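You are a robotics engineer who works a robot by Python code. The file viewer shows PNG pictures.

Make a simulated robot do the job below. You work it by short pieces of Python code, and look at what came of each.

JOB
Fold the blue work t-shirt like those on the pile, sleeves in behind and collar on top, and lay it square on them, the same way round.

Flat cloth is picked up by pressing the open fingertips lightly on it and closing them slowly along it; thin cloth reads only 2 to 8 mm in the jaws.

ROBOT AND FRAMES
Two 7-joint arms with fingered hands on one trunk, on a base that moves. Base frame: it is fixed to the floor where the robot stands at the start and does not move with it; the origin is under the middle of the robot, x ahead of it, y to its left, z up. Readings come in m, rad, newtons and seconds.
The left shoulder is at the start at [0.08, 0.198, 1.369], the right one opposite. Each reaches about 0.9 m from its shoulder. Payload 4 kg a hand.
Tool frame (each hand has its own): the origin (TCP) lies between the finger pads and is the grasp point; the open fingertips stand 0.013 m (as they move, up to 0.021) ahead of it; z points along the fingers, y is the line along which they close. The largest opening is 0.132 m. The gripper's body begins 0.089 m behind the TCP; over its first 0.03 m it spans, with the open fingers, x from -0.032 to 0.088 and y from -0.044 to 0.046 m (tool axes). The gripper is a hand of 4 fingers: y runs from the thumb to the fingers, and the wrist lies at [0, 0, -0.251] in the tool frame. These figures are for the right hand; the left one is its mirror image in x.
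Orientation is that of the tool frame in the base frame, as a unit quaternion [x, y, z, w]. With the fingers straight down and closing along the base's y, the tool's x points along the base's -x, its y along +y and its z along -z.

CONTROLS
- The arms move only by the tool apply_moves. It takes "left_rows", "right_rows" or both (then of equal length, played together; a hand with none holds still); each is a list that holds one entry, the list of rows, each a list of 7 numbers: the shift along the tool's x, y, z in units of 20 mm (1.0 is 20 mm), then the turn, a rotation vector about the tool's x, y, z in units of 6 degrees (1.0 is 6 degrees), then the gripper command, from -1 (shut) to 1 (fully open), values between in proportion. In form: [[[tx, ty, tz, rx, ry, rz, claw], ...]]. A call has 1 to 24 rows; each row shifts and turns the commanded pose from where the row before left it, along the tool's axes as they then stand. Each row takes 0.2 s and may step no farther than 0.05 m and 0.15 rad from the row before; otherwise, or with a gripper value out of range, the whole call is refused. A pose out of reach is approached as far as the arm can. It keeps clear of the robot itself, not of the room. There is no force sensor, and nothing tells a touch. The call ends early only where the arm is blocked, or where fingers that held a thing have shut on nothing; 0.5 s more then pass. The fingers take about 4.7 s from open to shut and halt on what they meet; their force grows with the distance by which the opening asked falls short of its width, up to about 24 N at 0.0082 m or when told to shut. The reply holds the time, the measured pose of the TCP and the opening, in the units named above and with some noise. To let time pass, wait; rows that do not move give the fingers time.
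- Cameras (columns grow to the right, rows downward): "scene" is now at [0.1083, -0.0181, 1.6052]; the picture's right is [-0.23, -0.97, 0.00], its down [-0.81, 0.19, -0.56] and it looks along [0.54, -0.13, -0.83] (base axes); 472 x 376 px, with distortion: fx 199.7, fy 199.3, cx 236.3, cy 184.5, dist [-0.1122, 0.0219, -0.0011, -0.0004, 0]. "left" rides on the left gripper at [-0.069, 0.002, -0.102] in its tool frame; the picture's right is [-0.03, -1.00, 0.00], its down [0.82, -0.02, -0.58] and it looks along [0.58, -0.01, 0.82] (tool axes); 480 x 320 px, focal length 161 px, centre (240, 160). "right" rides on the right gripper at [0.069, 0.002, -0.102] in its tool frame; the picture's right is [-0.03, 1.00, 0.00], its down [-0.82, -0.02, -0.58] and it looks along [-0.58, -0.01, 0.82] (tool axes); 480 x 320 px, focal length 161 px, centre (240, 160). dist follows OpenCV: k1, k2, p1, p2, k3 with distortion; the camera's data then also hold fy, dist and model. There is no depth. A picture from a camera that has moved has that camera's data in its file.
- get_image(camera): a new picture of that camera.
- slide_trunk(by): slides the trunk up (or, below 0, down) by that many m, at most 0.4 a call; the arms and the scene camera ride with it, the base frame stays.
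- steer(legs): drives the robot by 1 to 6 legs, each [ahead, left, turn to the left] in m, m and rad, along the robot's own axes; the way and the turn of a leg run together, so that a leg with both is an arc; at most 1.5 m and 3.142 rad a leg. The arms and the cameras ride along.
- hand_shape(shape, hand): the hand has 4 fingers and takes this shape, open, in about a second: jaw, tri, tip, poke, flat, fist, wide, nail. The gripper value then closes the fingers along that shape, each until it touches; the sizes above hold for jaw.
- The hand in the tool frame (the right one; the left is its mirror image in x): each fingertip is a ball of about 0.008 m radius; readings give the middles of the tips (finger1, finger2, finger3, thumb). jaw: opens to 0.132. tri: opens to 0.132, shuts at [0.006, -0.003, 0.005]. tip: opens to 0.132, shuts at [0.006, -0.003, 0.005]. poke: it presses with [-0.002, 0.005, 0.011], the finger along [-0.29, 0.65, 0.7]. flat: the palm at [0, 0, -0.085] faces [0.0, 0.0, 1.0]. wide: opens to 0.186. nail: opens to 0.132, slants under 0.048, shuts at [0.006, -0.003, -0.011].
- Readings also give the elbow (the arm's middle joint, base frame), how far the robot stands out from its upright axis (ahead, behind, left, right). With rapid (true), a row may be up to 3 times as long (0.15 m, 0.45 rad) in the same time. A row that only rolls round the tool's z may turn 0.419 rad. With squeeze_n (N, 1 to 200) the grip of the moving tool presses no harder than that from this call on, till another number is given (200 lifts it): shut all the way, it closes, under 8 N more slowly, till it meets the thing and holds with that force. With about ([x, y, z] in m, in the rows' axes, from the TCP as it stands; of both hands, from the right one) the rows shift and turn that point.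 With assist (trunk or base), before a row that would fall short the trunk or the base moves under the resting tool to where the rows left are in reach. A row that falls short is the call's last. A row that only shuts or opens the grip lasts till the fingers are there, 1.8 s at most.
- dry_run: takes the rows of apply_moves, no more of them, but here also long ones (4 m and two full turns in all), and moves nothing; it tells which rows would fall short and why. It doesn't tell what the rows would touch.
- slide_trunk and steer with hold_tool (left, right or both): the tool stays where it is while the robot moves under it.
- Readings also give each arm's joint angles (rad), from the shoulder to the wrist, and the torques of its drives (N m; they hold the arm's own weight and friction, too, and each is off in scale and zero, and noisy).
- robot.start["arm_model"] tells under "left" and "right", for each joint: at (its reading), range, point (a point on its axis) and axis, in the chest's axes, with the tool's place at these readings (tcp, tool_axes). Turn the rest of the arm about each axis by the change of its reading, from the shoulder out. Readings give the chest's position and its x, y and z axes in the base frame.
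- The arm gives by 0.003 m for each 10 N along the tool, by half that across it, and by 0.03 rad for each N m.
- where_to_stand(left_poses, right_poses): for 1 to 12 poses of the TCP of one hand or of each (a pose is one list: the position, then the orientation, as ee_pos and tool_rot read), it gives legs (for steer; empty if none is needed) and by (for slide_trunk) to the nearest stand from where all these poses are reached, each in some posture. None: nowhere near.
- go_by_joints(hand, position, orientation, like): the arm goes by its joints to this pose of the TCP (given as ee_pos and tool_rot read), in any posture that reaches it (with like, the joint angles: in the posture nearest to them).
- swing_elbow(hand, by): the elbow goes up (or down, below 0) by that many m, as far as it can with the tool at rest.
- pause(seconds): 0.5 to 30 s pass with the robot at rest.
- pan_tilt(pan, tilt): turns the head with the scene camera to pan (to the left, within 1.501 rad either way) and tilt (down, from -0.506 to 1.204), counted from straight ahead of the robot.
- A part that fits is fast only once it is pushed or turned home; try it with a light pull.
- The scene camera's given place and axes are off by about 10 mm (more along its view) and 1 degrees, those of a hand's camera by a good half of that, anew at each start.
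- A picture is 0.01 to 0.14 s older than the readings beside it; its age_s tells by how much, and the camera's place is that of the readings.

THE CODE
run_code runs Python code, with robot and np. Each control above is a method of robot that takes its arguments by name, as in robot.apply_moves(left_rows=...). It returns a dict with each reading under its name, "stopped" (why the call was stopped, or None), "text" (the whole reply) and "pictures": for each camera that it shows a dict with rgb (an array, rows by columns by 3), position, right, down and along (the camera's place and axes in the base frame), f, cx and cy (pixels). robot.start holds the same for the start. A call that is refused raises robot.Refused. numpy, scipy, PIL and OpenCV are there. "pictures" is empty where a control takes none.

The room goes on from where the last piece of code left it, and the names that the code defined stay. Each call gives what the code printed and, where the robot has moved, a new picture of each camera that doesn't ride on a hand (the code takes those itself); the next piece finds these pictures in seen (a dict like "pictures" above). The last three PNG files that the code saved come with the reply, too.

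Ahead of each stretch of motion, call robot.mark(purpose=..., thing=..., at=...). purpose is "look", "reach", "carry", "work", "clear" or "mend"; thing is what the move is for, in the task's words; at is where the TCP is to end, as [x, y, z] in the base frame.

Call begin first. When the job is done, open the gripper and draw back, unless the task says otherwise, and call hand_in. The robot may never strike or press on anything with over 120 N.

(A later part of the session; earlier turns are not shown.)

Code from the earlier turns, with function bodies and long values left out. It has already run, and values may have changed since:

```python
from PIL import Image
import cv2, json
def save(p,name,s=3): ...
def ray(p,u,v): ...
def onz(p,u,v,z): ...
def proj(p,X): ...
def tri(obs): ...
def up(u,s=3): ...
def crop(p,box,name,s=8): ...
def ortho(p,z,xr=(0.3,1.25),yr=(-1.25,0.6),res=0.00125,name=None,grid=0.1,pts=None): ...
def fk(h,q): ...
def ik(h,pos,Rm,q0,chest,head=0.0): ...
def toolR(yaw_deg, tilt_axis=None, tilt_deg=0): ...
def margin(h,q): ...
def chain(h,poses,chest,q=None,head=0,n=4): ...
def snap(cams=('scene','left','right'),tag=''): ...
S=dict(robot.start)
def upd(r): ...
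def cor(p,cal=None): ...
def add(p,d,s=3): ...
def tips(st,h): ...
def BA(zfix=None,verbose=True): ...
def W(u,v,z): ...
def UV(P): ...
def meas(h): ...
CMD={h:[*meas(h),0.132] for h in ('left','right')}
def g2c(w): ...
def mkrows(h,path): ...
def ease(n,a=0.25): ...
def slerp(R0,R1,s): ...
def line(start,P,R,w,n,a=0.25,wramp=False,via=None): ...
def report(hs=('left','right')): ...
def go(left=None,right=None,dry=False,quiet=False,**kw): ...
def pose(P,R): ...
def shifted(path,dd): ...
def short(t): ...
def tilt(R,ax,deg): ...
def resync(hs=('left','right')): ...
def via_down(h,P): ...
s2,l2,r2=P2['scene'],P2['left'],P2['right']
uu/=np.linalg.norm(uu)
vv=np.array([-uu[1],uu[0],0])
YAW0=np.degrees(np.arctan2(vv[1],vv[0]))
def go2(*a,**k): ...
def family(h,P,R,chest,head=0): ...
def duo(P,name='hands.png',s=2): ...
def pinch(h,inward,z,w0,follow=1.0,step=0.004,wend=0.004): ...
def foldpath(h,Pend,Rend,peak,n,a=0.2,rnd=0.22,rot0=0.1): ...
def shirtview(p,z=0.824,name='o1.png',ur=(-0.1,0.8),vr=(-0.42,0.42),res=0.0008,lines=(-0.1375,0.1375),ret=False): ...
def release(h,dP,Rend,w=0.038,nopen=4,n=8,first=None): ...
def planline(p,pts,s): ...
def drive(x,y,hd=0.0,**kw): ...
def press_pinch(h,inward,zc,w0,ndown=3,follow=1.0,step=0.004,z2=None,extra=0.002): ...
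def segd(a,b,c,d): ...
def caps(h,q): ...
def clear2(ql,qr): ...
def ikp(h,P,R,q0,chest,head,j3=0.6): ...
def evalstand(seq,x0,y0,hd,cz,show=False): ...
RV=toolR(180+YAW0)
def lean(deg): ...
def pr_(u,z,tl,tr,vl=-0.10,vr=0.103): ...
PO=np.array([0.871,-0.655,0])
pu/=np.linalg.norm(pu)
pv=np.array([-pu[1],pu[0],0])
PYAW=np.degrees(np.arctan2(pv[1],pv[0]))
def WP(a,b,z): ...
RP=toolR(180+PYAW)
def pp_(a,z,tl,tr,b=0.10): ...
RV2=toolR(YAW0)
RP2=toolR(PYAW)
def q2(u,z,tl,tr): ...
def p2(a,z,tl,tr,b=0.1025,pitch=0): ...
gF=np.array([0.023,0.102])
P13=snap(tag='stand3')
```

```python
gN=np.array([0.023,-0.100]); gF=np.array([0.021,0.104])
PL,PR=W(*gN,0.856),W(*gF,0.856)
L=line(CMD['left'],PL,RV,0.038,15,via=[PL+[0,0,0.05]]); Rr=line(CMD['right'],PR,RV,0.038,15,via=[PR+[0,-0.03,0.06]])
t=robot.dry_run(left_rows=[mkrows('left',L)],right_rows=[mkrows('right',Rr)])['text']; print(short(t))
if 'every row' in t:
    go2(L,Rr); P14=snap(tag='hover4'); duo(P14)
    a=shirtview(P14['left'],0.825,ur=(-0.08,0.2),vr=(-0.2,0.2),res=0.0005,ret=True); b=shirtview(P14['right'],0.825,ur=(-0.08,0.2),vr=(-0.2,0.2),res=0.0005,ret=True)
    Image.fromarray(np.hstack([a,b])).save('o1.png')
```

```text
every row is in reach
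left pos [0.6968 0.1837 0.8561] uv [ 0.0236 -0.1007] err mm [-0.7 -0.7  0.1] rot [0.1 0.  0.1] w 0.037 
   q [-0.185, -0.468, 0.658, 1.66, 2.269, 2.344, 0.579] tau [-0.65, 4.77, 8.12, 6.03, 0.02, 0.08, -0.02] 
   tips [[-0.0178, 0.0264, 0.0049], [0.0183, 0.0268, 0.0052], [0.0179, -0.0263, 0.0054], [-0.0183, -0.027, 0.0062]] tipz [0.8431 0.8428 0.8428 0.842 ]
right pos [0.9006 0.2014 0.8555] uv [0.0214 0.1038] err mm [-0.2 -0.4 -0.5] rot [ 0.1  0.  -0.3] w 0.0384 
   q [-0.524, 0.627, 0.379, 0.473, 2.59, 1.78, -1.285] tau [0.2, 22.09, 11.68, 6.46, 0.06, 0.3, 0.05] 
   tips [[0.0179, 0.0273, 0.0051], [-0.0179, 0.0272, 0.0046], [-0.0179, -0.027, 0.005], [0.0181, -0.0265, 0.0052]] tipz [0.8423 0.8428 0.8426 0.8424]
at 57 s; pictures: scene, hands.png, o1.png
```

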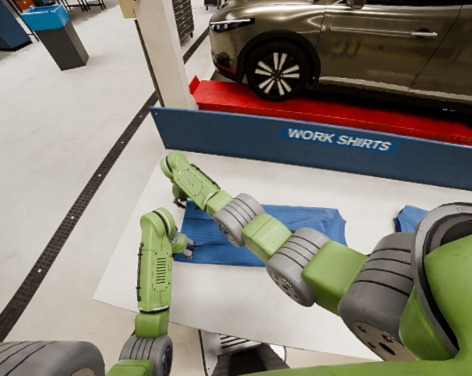

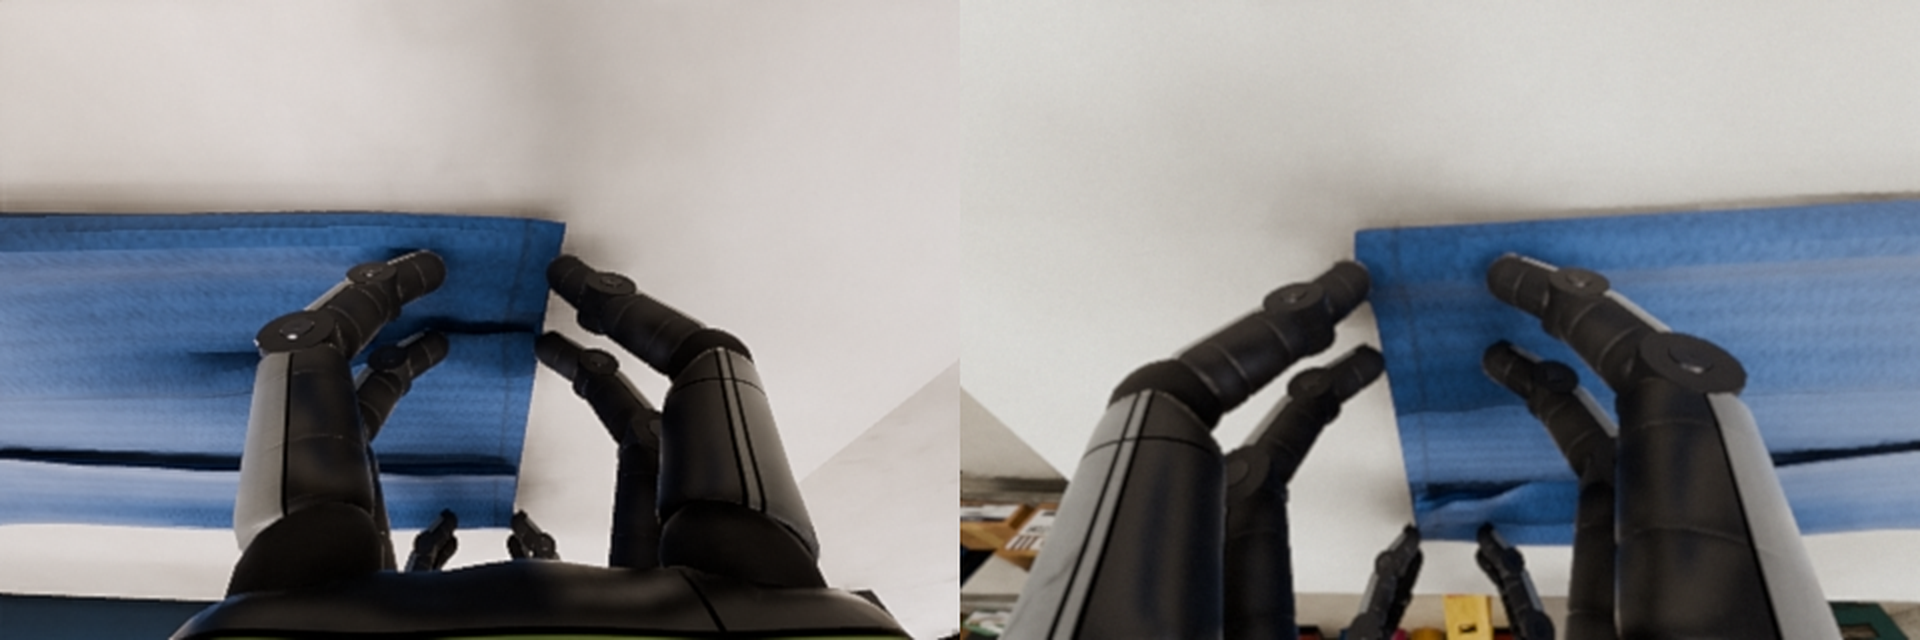

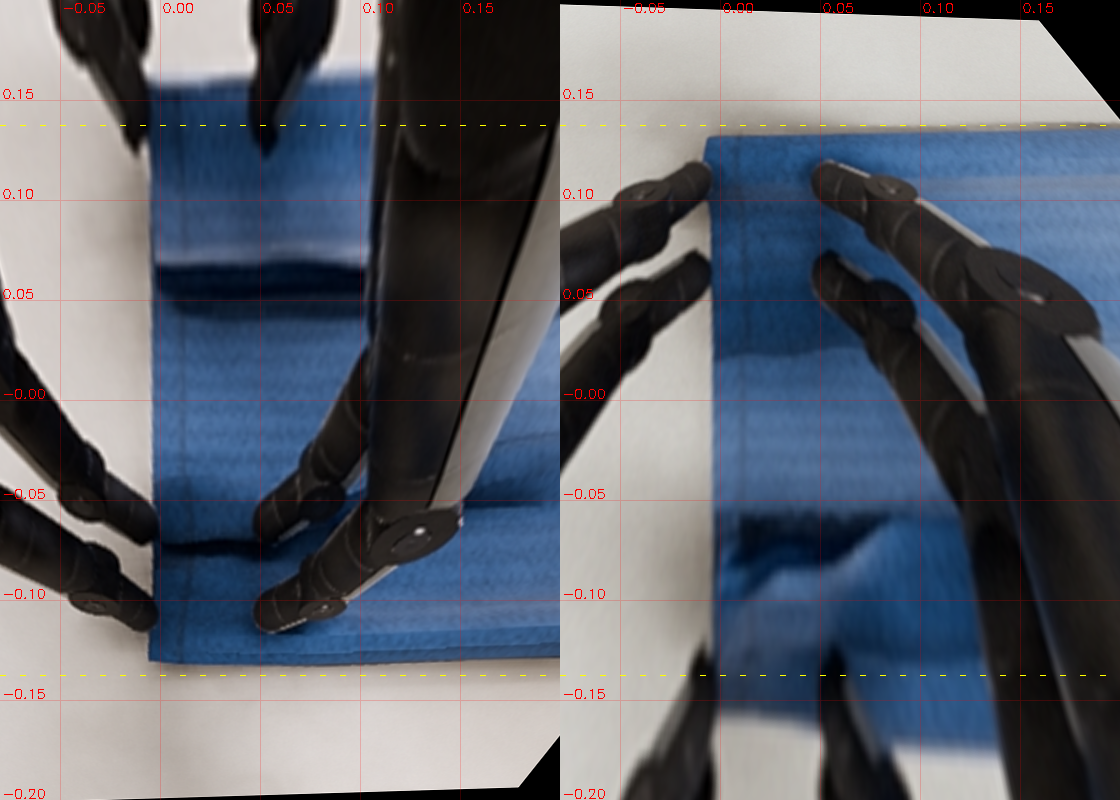

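```python
def press_pinch2(h,P,inward,w0,ndown=4,R=None,**k):
    out=line(CMD[h],P,R,w0,ndown); sv=CMD[h]; CMD[h]=[np.array(P),out[-1][1],w0]
    out+=press_pinch(h,inward,P[2],w0,ndown=1,**k); CMD[h]=sv; return out
robot.mark(purpose='work',thing='pinch the hem corners of the blue work t-shirt',at=[float(x) for x in W(0.045,0.104,0.834)])
L=press_pinch2('left',W(0.026,-0.101,0.8345),uu,0.038,extra=0.001); Rr=press_pinch2('right',W(0.026,0.103,0.834),uu,0.038,extra=0.001); print(len(L))
go2(L,Rr); P15=snap(tag='pinched3'); duo(P15)
def zoom(P,box=(170,80,330,210),name='zoom.png',s=6):
    im=np.hstack([P[c]['rgb'][box[1]:box[3],box[0]:box[2]] for c in ('left','right')]); im=(255*(im/255.)**0.65).astype(np.uint8)
    Image.fromarray(im).resize((im.shape[1]*s,im.shape[0]*s),Image.BICUBIC).save(name)
zoom(P15)
```

```text
15
left pos [0.6981 0.1621 0.8371] uv [ 0.0453 -0.1011] err mm [-0.1 -0.3  2.6] rot [ 0.2 -0.1  0.1] w 0.013 
   q [-0.26, -0.443, 0.585, 1.66, 2.325, 2.257, 0.71] tau [-0.6, 3.45, 6.11, 4.35, 0.47, 0.28, -0.06] 
   tips [[-0.0173, 0.0071, 0.002], [0.0173, 0.0089, 0.0015], [0.0176, -0.009, 0.0014], [-0.018, -0.0092, 0.0033]] tipz [0.827  0.8276 0.8278 0.8258]
right pos [0.9009 0.178  0.8365] uv [0.0448 0.1023] err mm [-0.7  0.2  2.5] rot [ 0.3 -0.1  0.1] w 0.0134 
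   q [-0.496, 0.527, 0.419, 0.531, 2.595, 1.772, -1.318] tau [0.71, 17.62, 8.66, 4.08, -0.21, 0.32, 0.06] 
   tips [[0.0179, 0.0083, 0.0019], [-0.0175, 0.008, 0.0026], [-0.0171, -0.0094, 0.002], [0.0182, -0.0099, 0.0032]] tipz [0.8266 0.8258 0.8265 0.8254]
at 60 s; pictures: scene, hands.png, zoom.png
```

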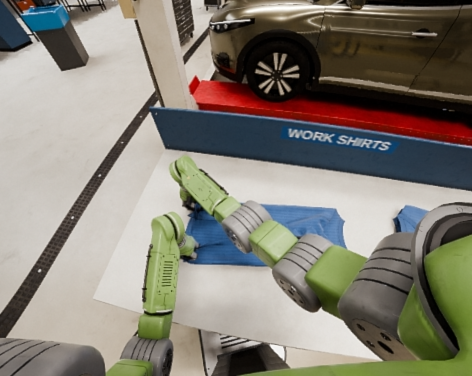

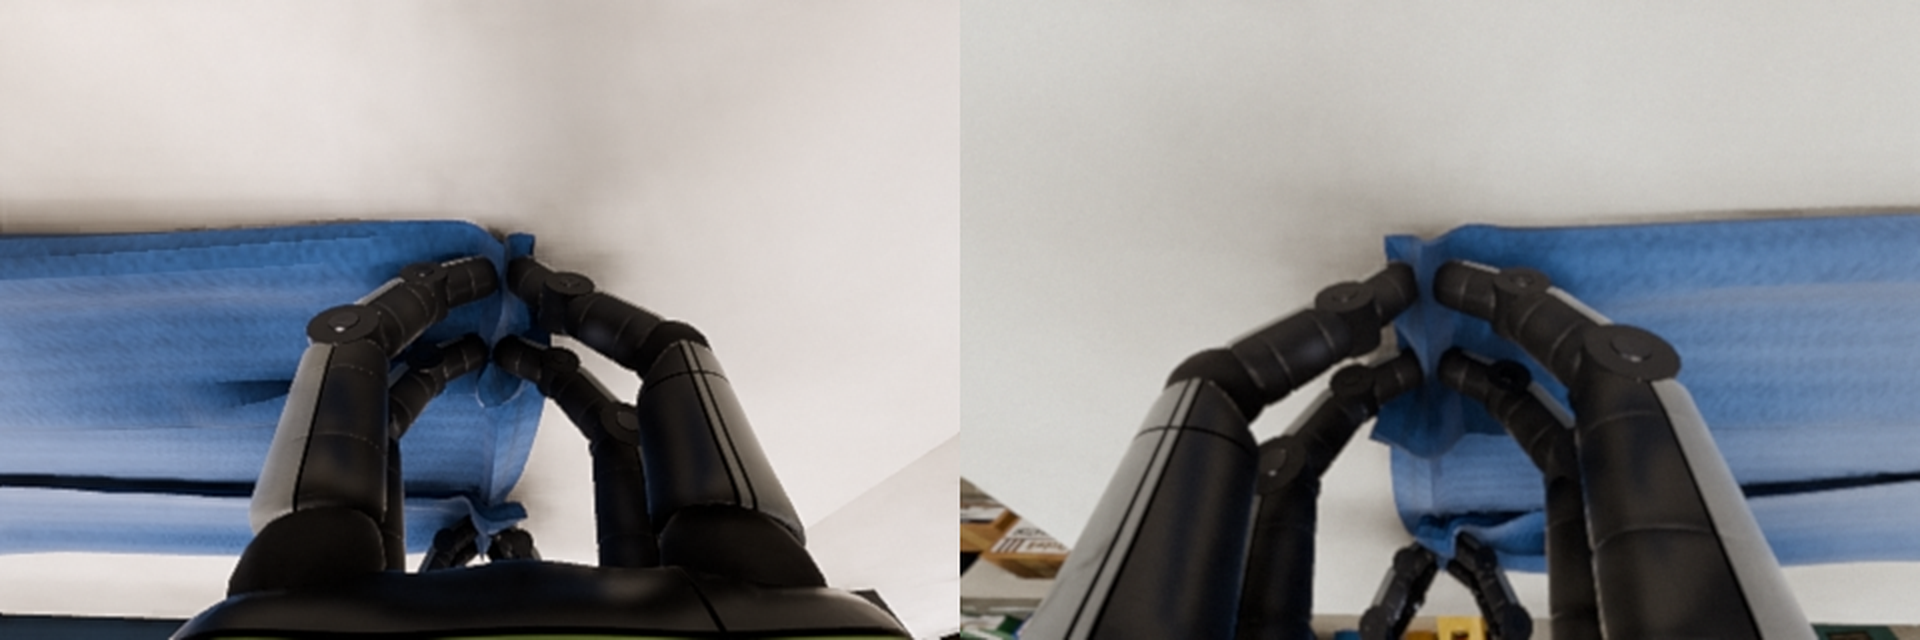

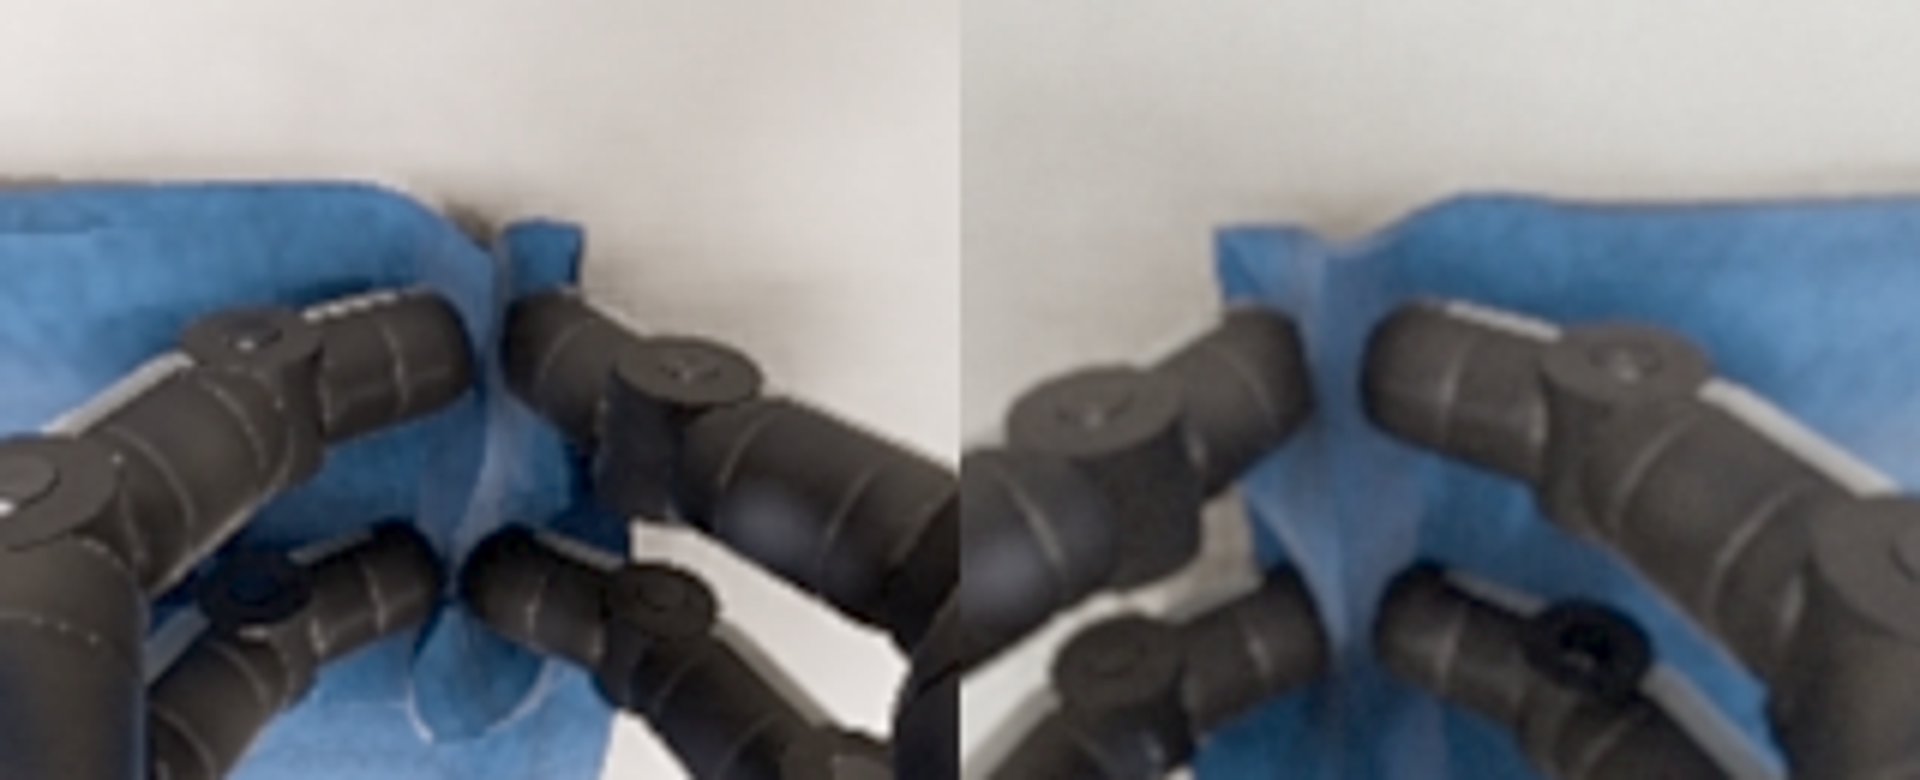

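```python
for dy,tl,tr in [(0.31,0,15),(0.33,0,15),(0.33,-8,20),(0.35,0,15)]:
    print(dy,tl,tr,evalstand([pr_(0.47,0.99,0,10),pr_(0.61,0.865,tl,tr)],0.415,-0.09-dy,22,1.37))
PL,PR=W(0.135,-0.102,0.985),W(0.135,0.104,0.985)
L=line(CMD['left'],PL,lean(0),None,11,via=[W(0.075,-0.101,0.91)]); Rr=line(CMD['right'],PR,lean(8),None,11,via=[W(0.075,0.103,0.91)])
t=robot.dry_run(left_rows=[mkrows('left',L)],right_rows=[mkrows('right',Rr)])['text']; print(short(t))
if 'every row' in t:
    robot.mark(purpose='work',thing='fold the hem of the blue work t-shirt up to the shoulders',at=[float(x) for x in W(0.61,0.104,0.865)])
    go2(L,Rr); P16=snap(tag='hemup'); duo(P16); save(P16['scene'],'scene.png')
```

```text
0.31 0 15 [(0.0, 0.044), (0.0, -0.001)]
0.33 0 15 [(0.0, 0.048), (0.0, 0.008)]
0.33 -8 20 [(0.0, 0.048), (0.0, 0.05)]
0.35 0 15 [(0.0, 0.052), (0.0, 0.017)]
every row is in reach
left pos [0.7032 0.0715 0.9858] uv [ 0.136  -0.1029] err mm [-0.8 -1.1  0.8] rot [0.1 0.  0.1] w 0.0126 
   q [-0.564, -0.707, 1.295, 1.477, 1.826, 2.88, 0.513] tau [-0.35, 5.09, 9.81, 5.46, 0.05, 0.14, -0.04] 
   tips [[-0.0173, 0.0071, 0.002], [0.0183, 0.0084, 0.0036], [0.0176, -0.009, 0.0014], [-0.018, -0.0092, 0.0033]] tipz [0.9758 0.9742 0.9764 0.9745]
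right pos [0.9086 0.0872 0.9857] uv [0.1359 0.1031] err mm [-0.8 -1.   0.7] rot [-0.2 -0.2  0. ] w 0.0125 
   q [-0.311, 0.005, 1.049, 0.909, 2.347, 2.396, -1.82] tau [-0.1, 16.87, 11.99, 5.99, 0.08, 0.22, 0.09] 
   tips [[0.0179, 0.0083, 0.0019], [-0.0175, 0.008, 0.0026], [-0.0176, -0.0105, 0.0026], [0.0182, -0.0099, 0.0032]] tipz [0.9747 0.974  0.9765 0.9759]
at 63 s; pictures: scene, hands.png, scene.png
```

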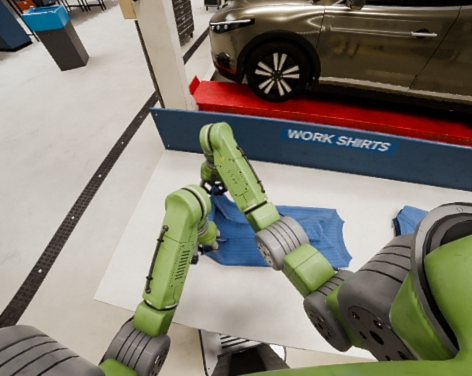

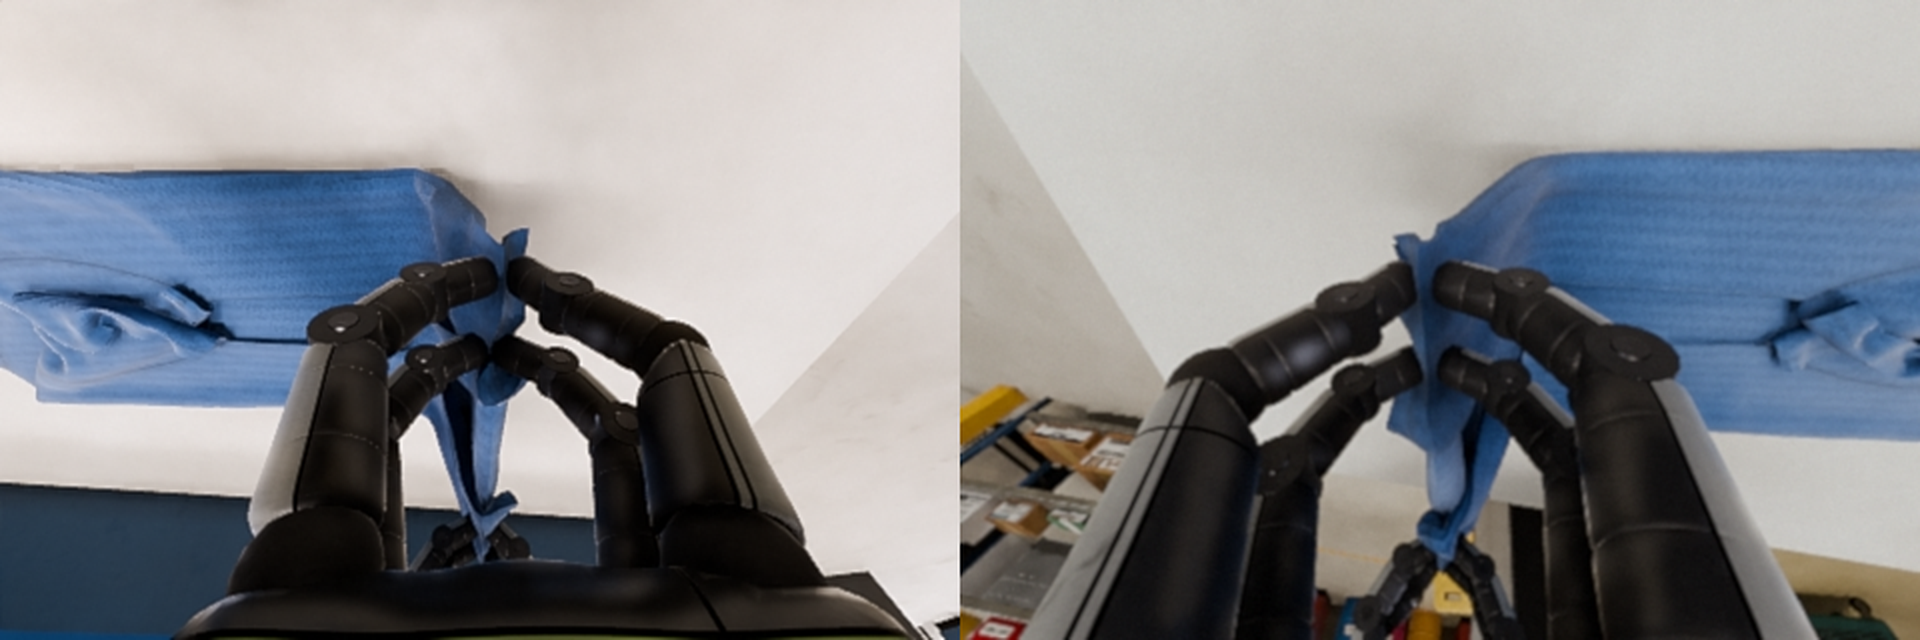

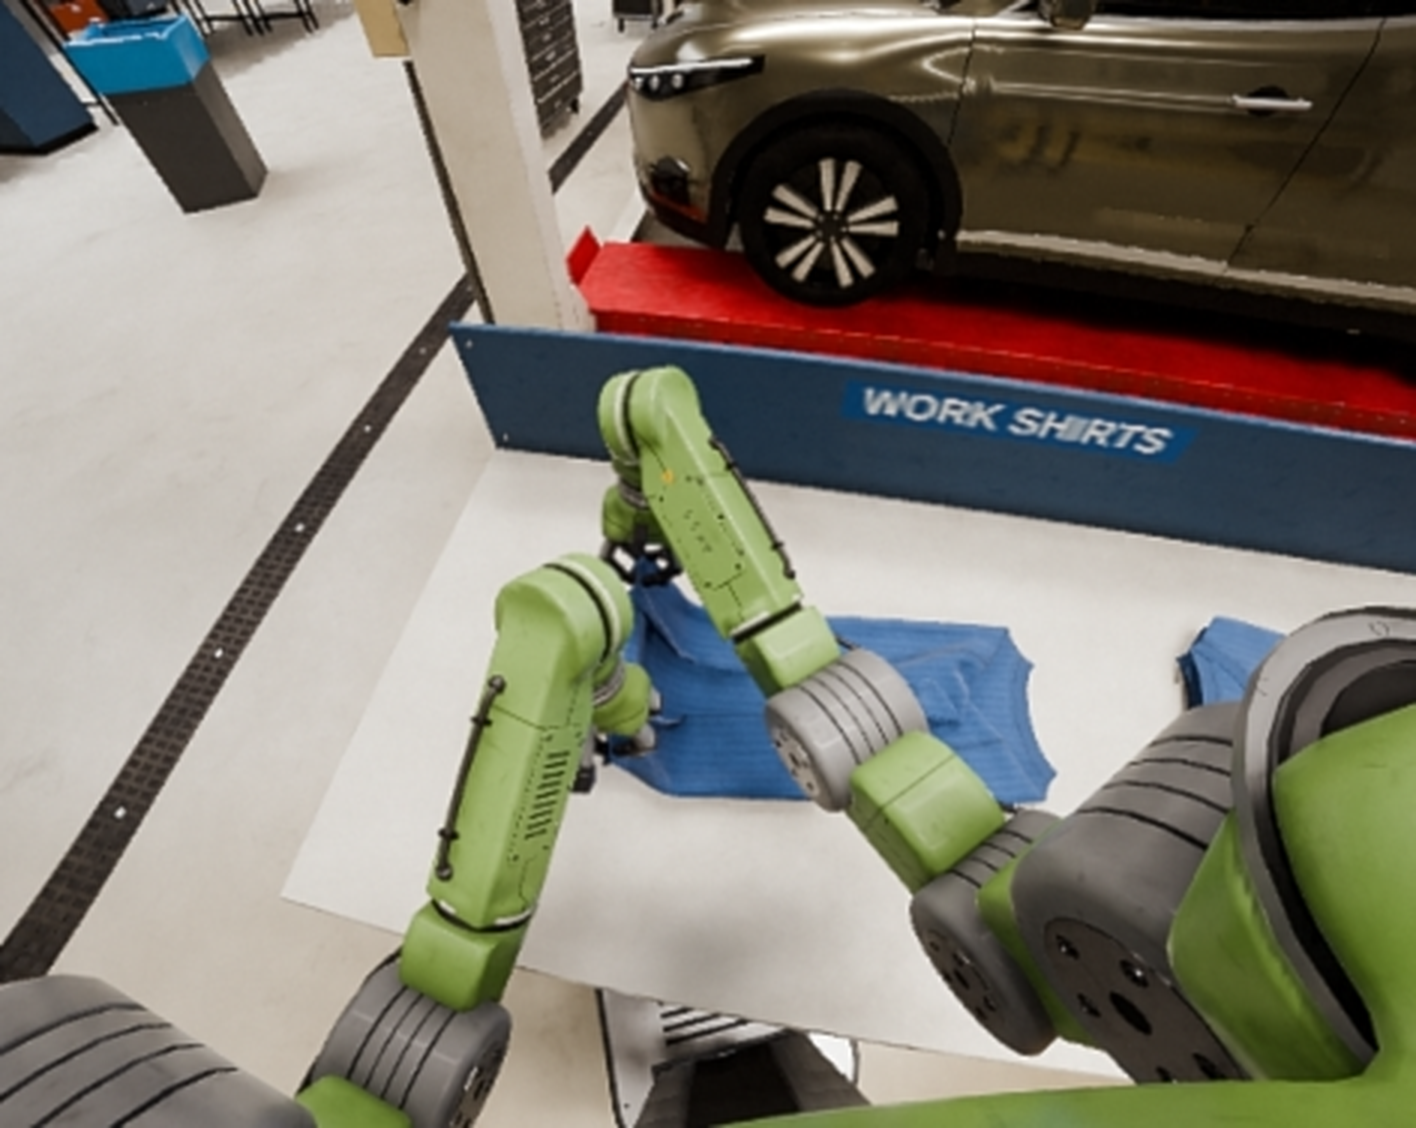

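```python
drive(0.405+0.016,-0.0886-0.33,0.387); report()
P17=snap(tag='hemmid'); duo(P17); save(P17['scene'],'scene.png',2)
```

```text
[0.422, -0.4163, 0.384] [0.4248, -0.4116, 1.3719]
left pos [ 0.7196 -0.2522  0.9852] uv [ 0.46  -0.111] err mm [0. 0. 0.] rot [0. 0. 0.] w 0.0126 
   q [-0.564, -0.707, 1.295, 1.477, 1.826, 2.88, 0.513] tau [-1.09, 4.44, 10.24, 5.73, 0.01, 0.24, 0.01] 
   tips [[-0.0173, 0.0071, 0.002], [0.0183, 0.0084, 0.0036], [0.0176, -0.009, 0.0014], [-0.018, -0.0092, 0.0033]] tipz [0.9752 0.9736 0.9758 0.9739]
right pos [ 0.9246 -0.2361  0.9849] uv [0.4595 0.0946] err mm [0. 0. 0.] rot [0. 0. 0.] w 0.0125 
   q [-0.309, 0.005, 1.045, 0.911, 2.351, 2.396, -1.819] tau [0.4, 16.08, 12.02, 6.74, 0.07, 0.26, 0.04] 
   tips [[0.0179, 0.0083, 0.0019], [-0.0175, 0.008, 0.0026], [-0.0176, -0.0105, 0.0026], [0.0182, -0.0099, 0.0032]] tipz [0.9739 0.9732 0.9757 0.9751]
at 66 s; pictures: scene, hands.png, scene.png
```

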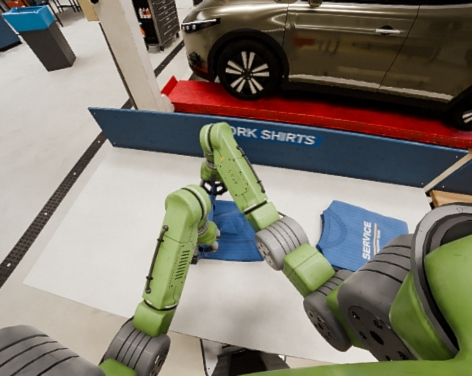

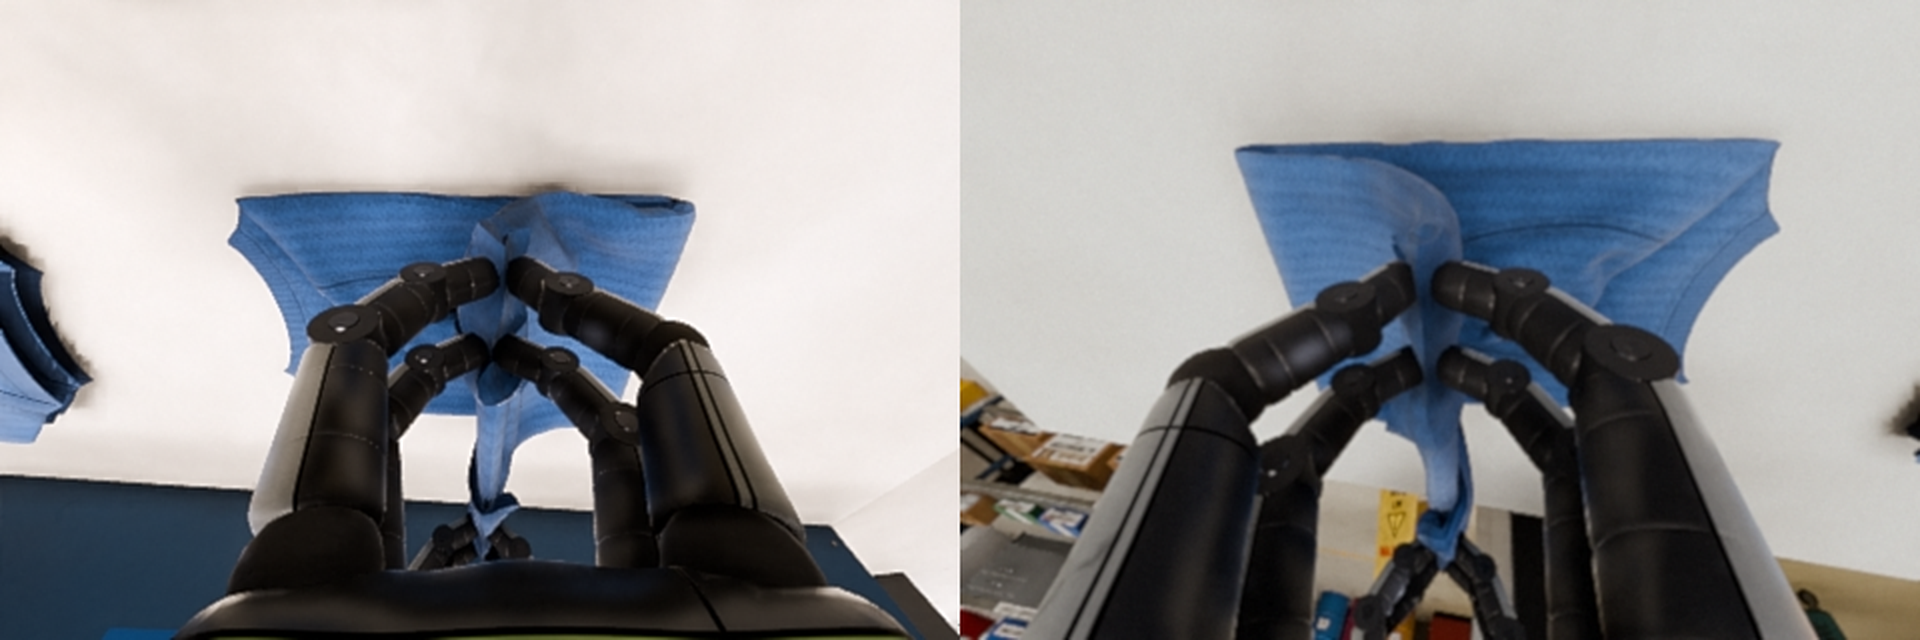

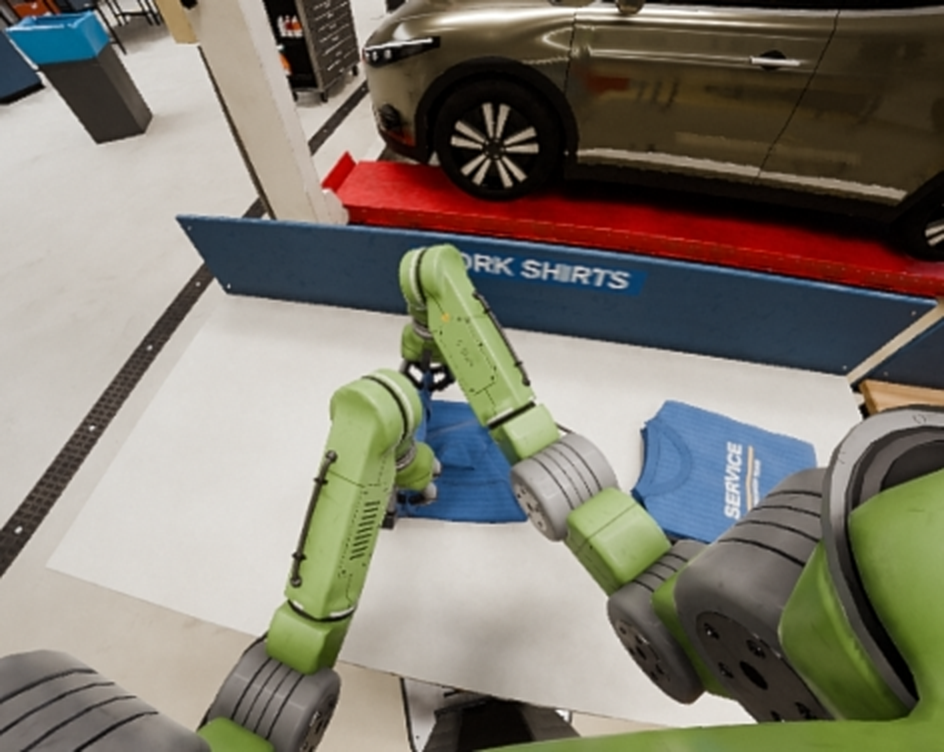

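```python
a=shirtview(P17['left'],0.828,ur=(0.25,0.75),vr=(-0.2,0.2),res=0.0006,ret=True); b=shirtview(P17['right'],0.828,ur=(0.25,0.75),vr=(-0.2,0.2),res=0.0006,ret=True)
Image.fromarray(np.hstack([a,b])).save('o1.png')
for tl,tr in [(-5,18),(0,15),(-8,20)]:
    PL,PR=W(0.60,-0.097,0.862),W(0.60,0.108,0.862)
    L=line(CMD['left'],PL,lean(tl),None,11); Rr=line(CMD['right'],PR,lean(tr),None,11)
    print(tl,tr,short(robot.dry_run(left_rows=[mkrows('left',L)],right_rows=[mkrows('right',Rr)])['text']))
```

```text
-5 18 every row is in reach
0 15 every row is in reach
-8 20 every row is in reach
at 66 s; pictures: scene, o1.png
```

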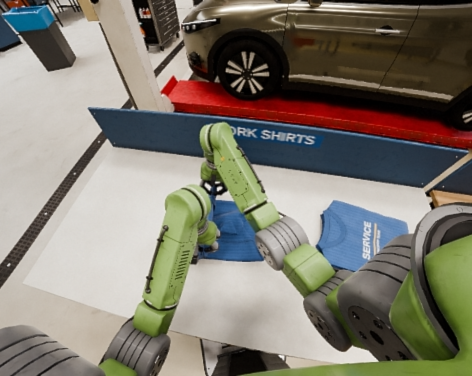

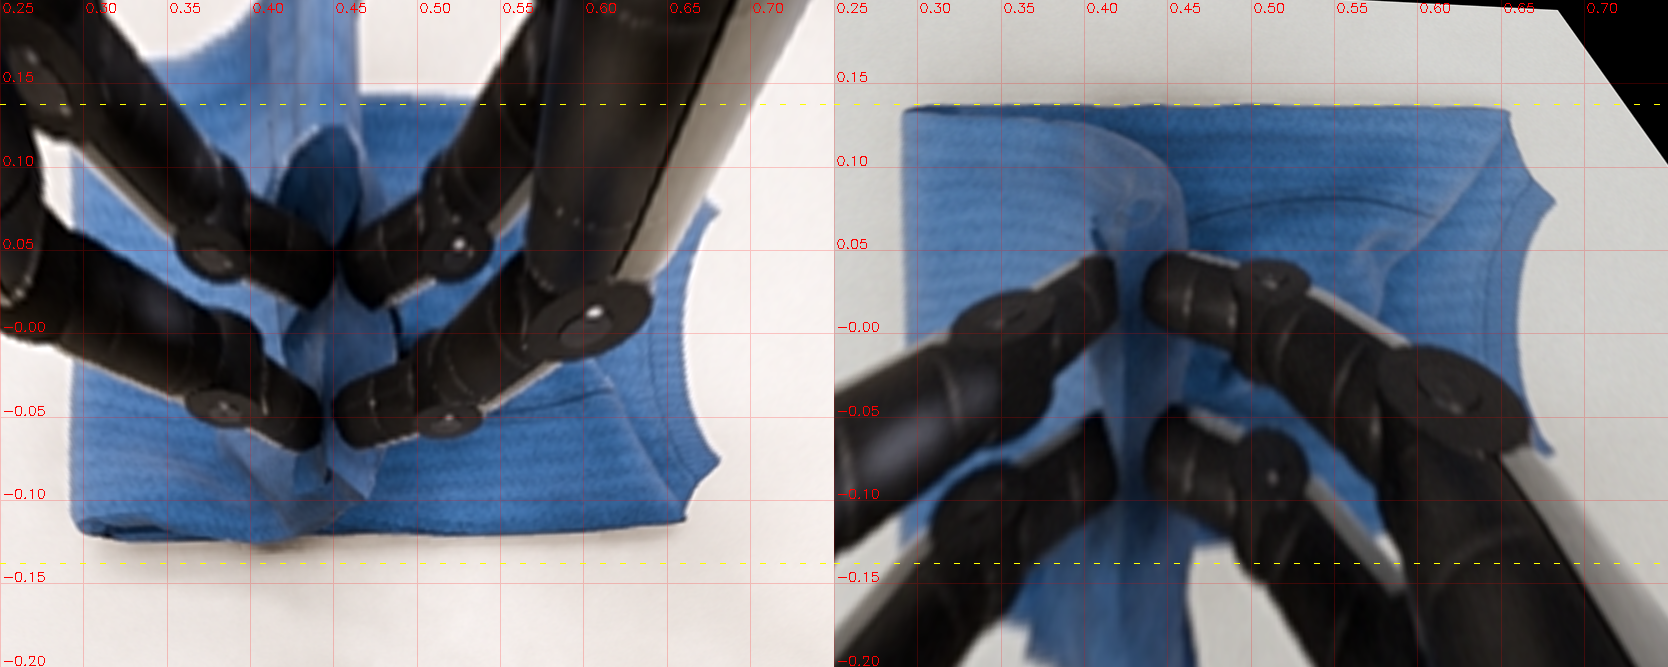

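```python
PL,PR=W(0.612,-0.093,0.858),W(0.612,0.112,0.860)
L=line(CMD['left'],PL,lean(0),None,13,via=[W(0.56,-0.095,0.89)]); Rr=line(CMD['right'],PR,lean(19),None,13,via=[W(0.56,0.11,0.89)])
t=robot.dry_run(left_rows=[mkrows('left',L)],right_rows=[mkrows('right',Rr)])['text']; print(short(t))
if 'every row' in t:
    go2(L,Rr); P18=snap(tag='hemdown'); duo(P18); shirtview(P18['scene'],0.835,ur=(0.2,0.8),vr=(-0.25,0.3))
```

```text
every row is in reach
left pos [ 0.7491 -0.4046  0.8586] uv [ 0.6142 -0.0932] err mm [-0.  -2.2  0.6] rot [ 0.1 -0.1  0.1] w 0.0126 
   q [-0.941, -0.211, 0.712, 1.307, 2.318, 2.271, 1.382] tau [-0.79, 8.18, 9.4, 5.41, 0.09, 0.19, -0.03] 
   tips [[-0.0173, 0.0071, 0.002], [0.0183, 0.0084, 0.0036], [0.0176, -0.009, 0.0014], [-0.018, -0.0092, 0.0033]] tipz [0.8486 0.847  0.8493 0.8473]
right pos [ 0.9536 -0.3893  0.8598] uv [0.6144 0.1119] err mm [ 0.1 -2.4 -0.2] rot [ 0.4 -0.2  0.2] w 0.0117 
   q [0.14, -0.243, 0.908, 1.031, 2.815, 1.995, -2.032] tau [0.06, 13.18, 10.72, 6.28, 0.45, 0.2, 0.08] 
   tips [[0.0179, 0.0083, 0.0019], [-0.0175, 0.008, 0.0026], [-0.0176, -0.0105, 0.0026], [0.0182, -0.0099, 0.0032]] tipz [0.8473 0.8466 0.8528 0.8521]
at 70 s; pictures: scene, hands.png, o1.png
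```

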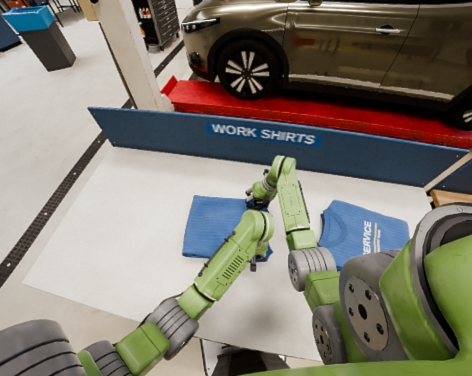

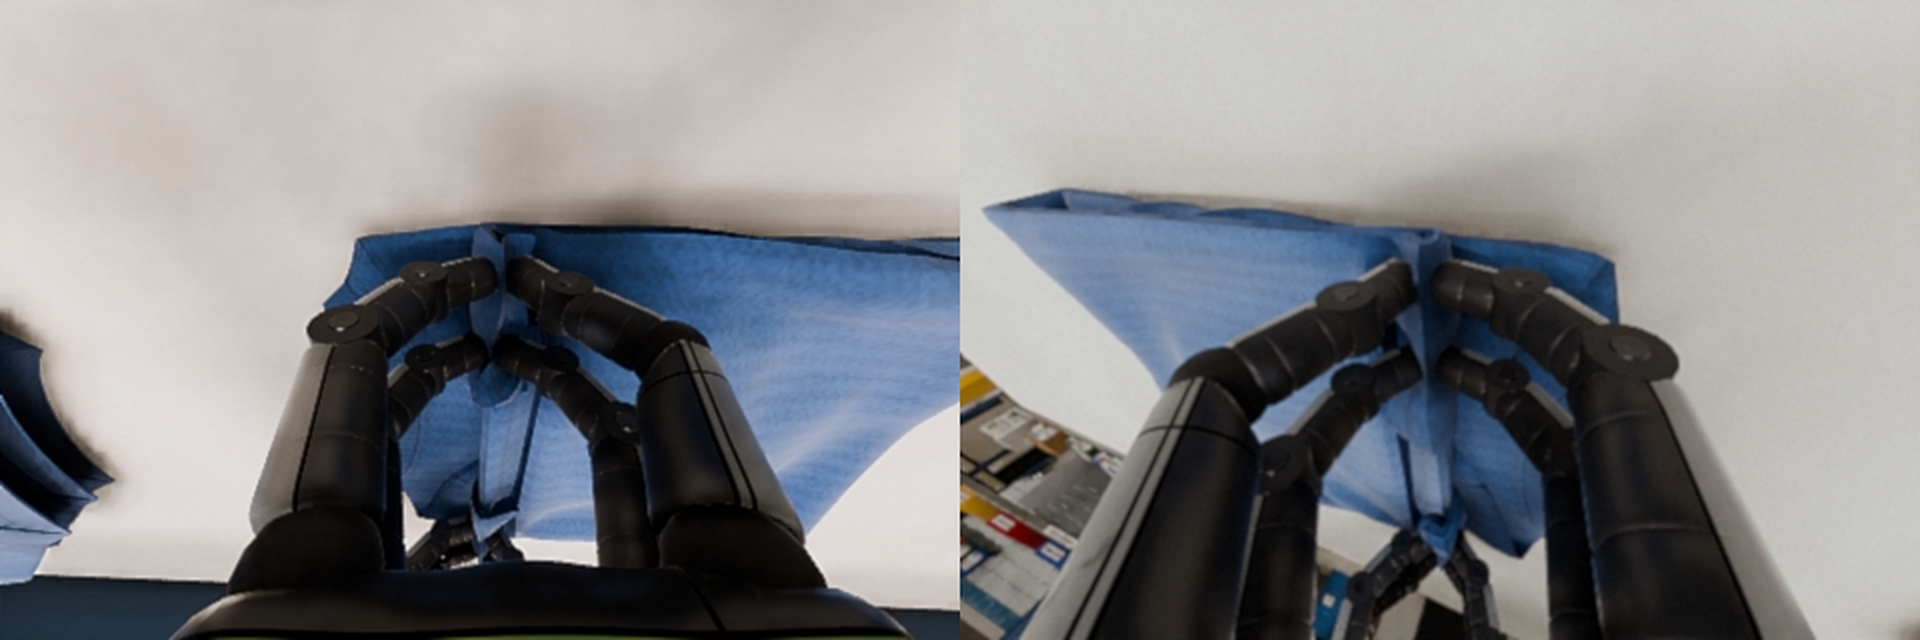

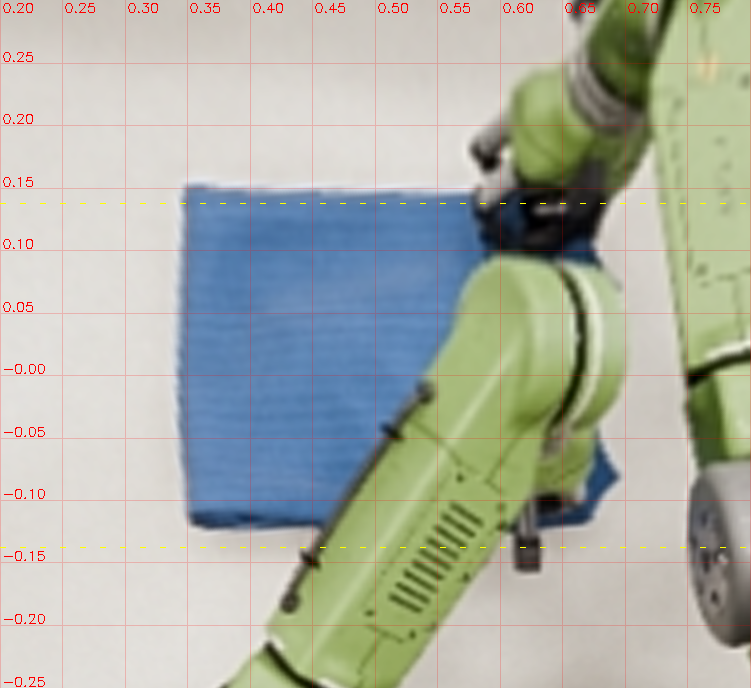

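```python
P18=snap(tag='hemdown'); report(); print(S['time_s'],S['robot x, y, heading'],S['chest position'])
a=shirtview(P18['left'],0.826,ur=(0.28,0.78),vr=(-0.2,0.2),res=0.0006,ret=True); b=shirtview(P18['right'],0.826,ur=(0.28,0.78),vr=(-0.2,0.2),res=0.0006,ret=True)
Image.fromarray(np.hstack([a,b])).save('o1.png')
def pileview(p,z=0.875,ar=(-0.12,0.46),br=(-0.22,0.22),res=0.0007):
    bs=np.arange(br[1],br[0],-res); as_=np.arange(ar[0],ar[1],res); B,A=np.meshgrid(bs,as_,indexing='ij')
    X=PO+A.reshape(-1,1)*pu+B.reshape(-1,1)*pv+[0,0,z]
    uv=proj(cor(p),X).astype(np.float32)
    im=np.ascontiguousarray(cv2.remap(p['rgb'],uv[:,0].reshape(A.shape),uv[:,1].reshape(A.shape),cv2.INTER_CUBIC)); ov=im.copy()
    for v in np.arange(np.ceil(br[0]/.05)*.05,br[1],.05):
        r=int(round((br[1]-v)/res)); cv2.line(ov,(0,r),(im.shape[1],r),(255,0,0),1)
        for i in (im,ov): cv2.putText(i,'%.2f'%v,(2,r-2),0,0.45,(255,0,0),1)
    for u in np.arange(np.ceil(ar[0]/.05)*.05,ar[1],.05):
        c=int(round((u-ar[0])/res)); cv2.line(ov,(c,0),(c,im.shape[0]),(255,0,0),1)
        for i in (im,ov): cv2.putText(i,'%.2f'%u,(c+2,12),0,0.45,(255,0,0),1)
    return cv2.addWeighted(im,0.8,ov,0.2,0)
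Image.fromarray(np.hstack([pileview(s2),pileview(P17['scene'])])).save('o2.png')
```

```text
left pos [ 0.7491 -0.4046  0.8586] uv [ 0.6142 -0.0932] err mm [-0.  -2.2  0.6] rot [ 0.1 -0.1  0.1] w 0.0126 
   q [-0.941, -0.211, 0.712, 1.307, 2.318, 2.271, 1.382] tau [-0.79, 8.18, 9.4, 5.41, 0.09, 0.19, -0.03] 
   tips [[-0.0173, 0.0071, 0.002], [0.0183, 0.0084, 0.0036], [0.0176, -0.009, 0.0014], [-0.018, -0.0092, 0.0033]] tipz [0.8486 0.847  0.8493 0.8473]
right pos [ 0.9536 -0.3893  0.8598] uv [0.6144 0.1119] err mm [ 0.1 -2.4 -0.2] rot [ 0.4 -0.2  0.2] w 0.0117 
   q [0.14, -0.243, 0.908, 1.031, 2.815, 1.995, -2.032] tau [0.06, 13.18, 10.72, 6.28, 0.45, 0.2, 0.08] 
   tips [[0.0179, 0.0083, 0.0019], [-0.0175, 0.008, 0.0026], [-0.0176, -0.0105, 0.0026], [0.0182, -0.0099, 0.0032]] tipz [0.8473 0.8466 0.8528 0.8521]
70.1 [0.422, -0.4168, 0.384] [0.4248, -0.4168, 1.3685]
at 70 s; pictures: o1.png, o2.png
```

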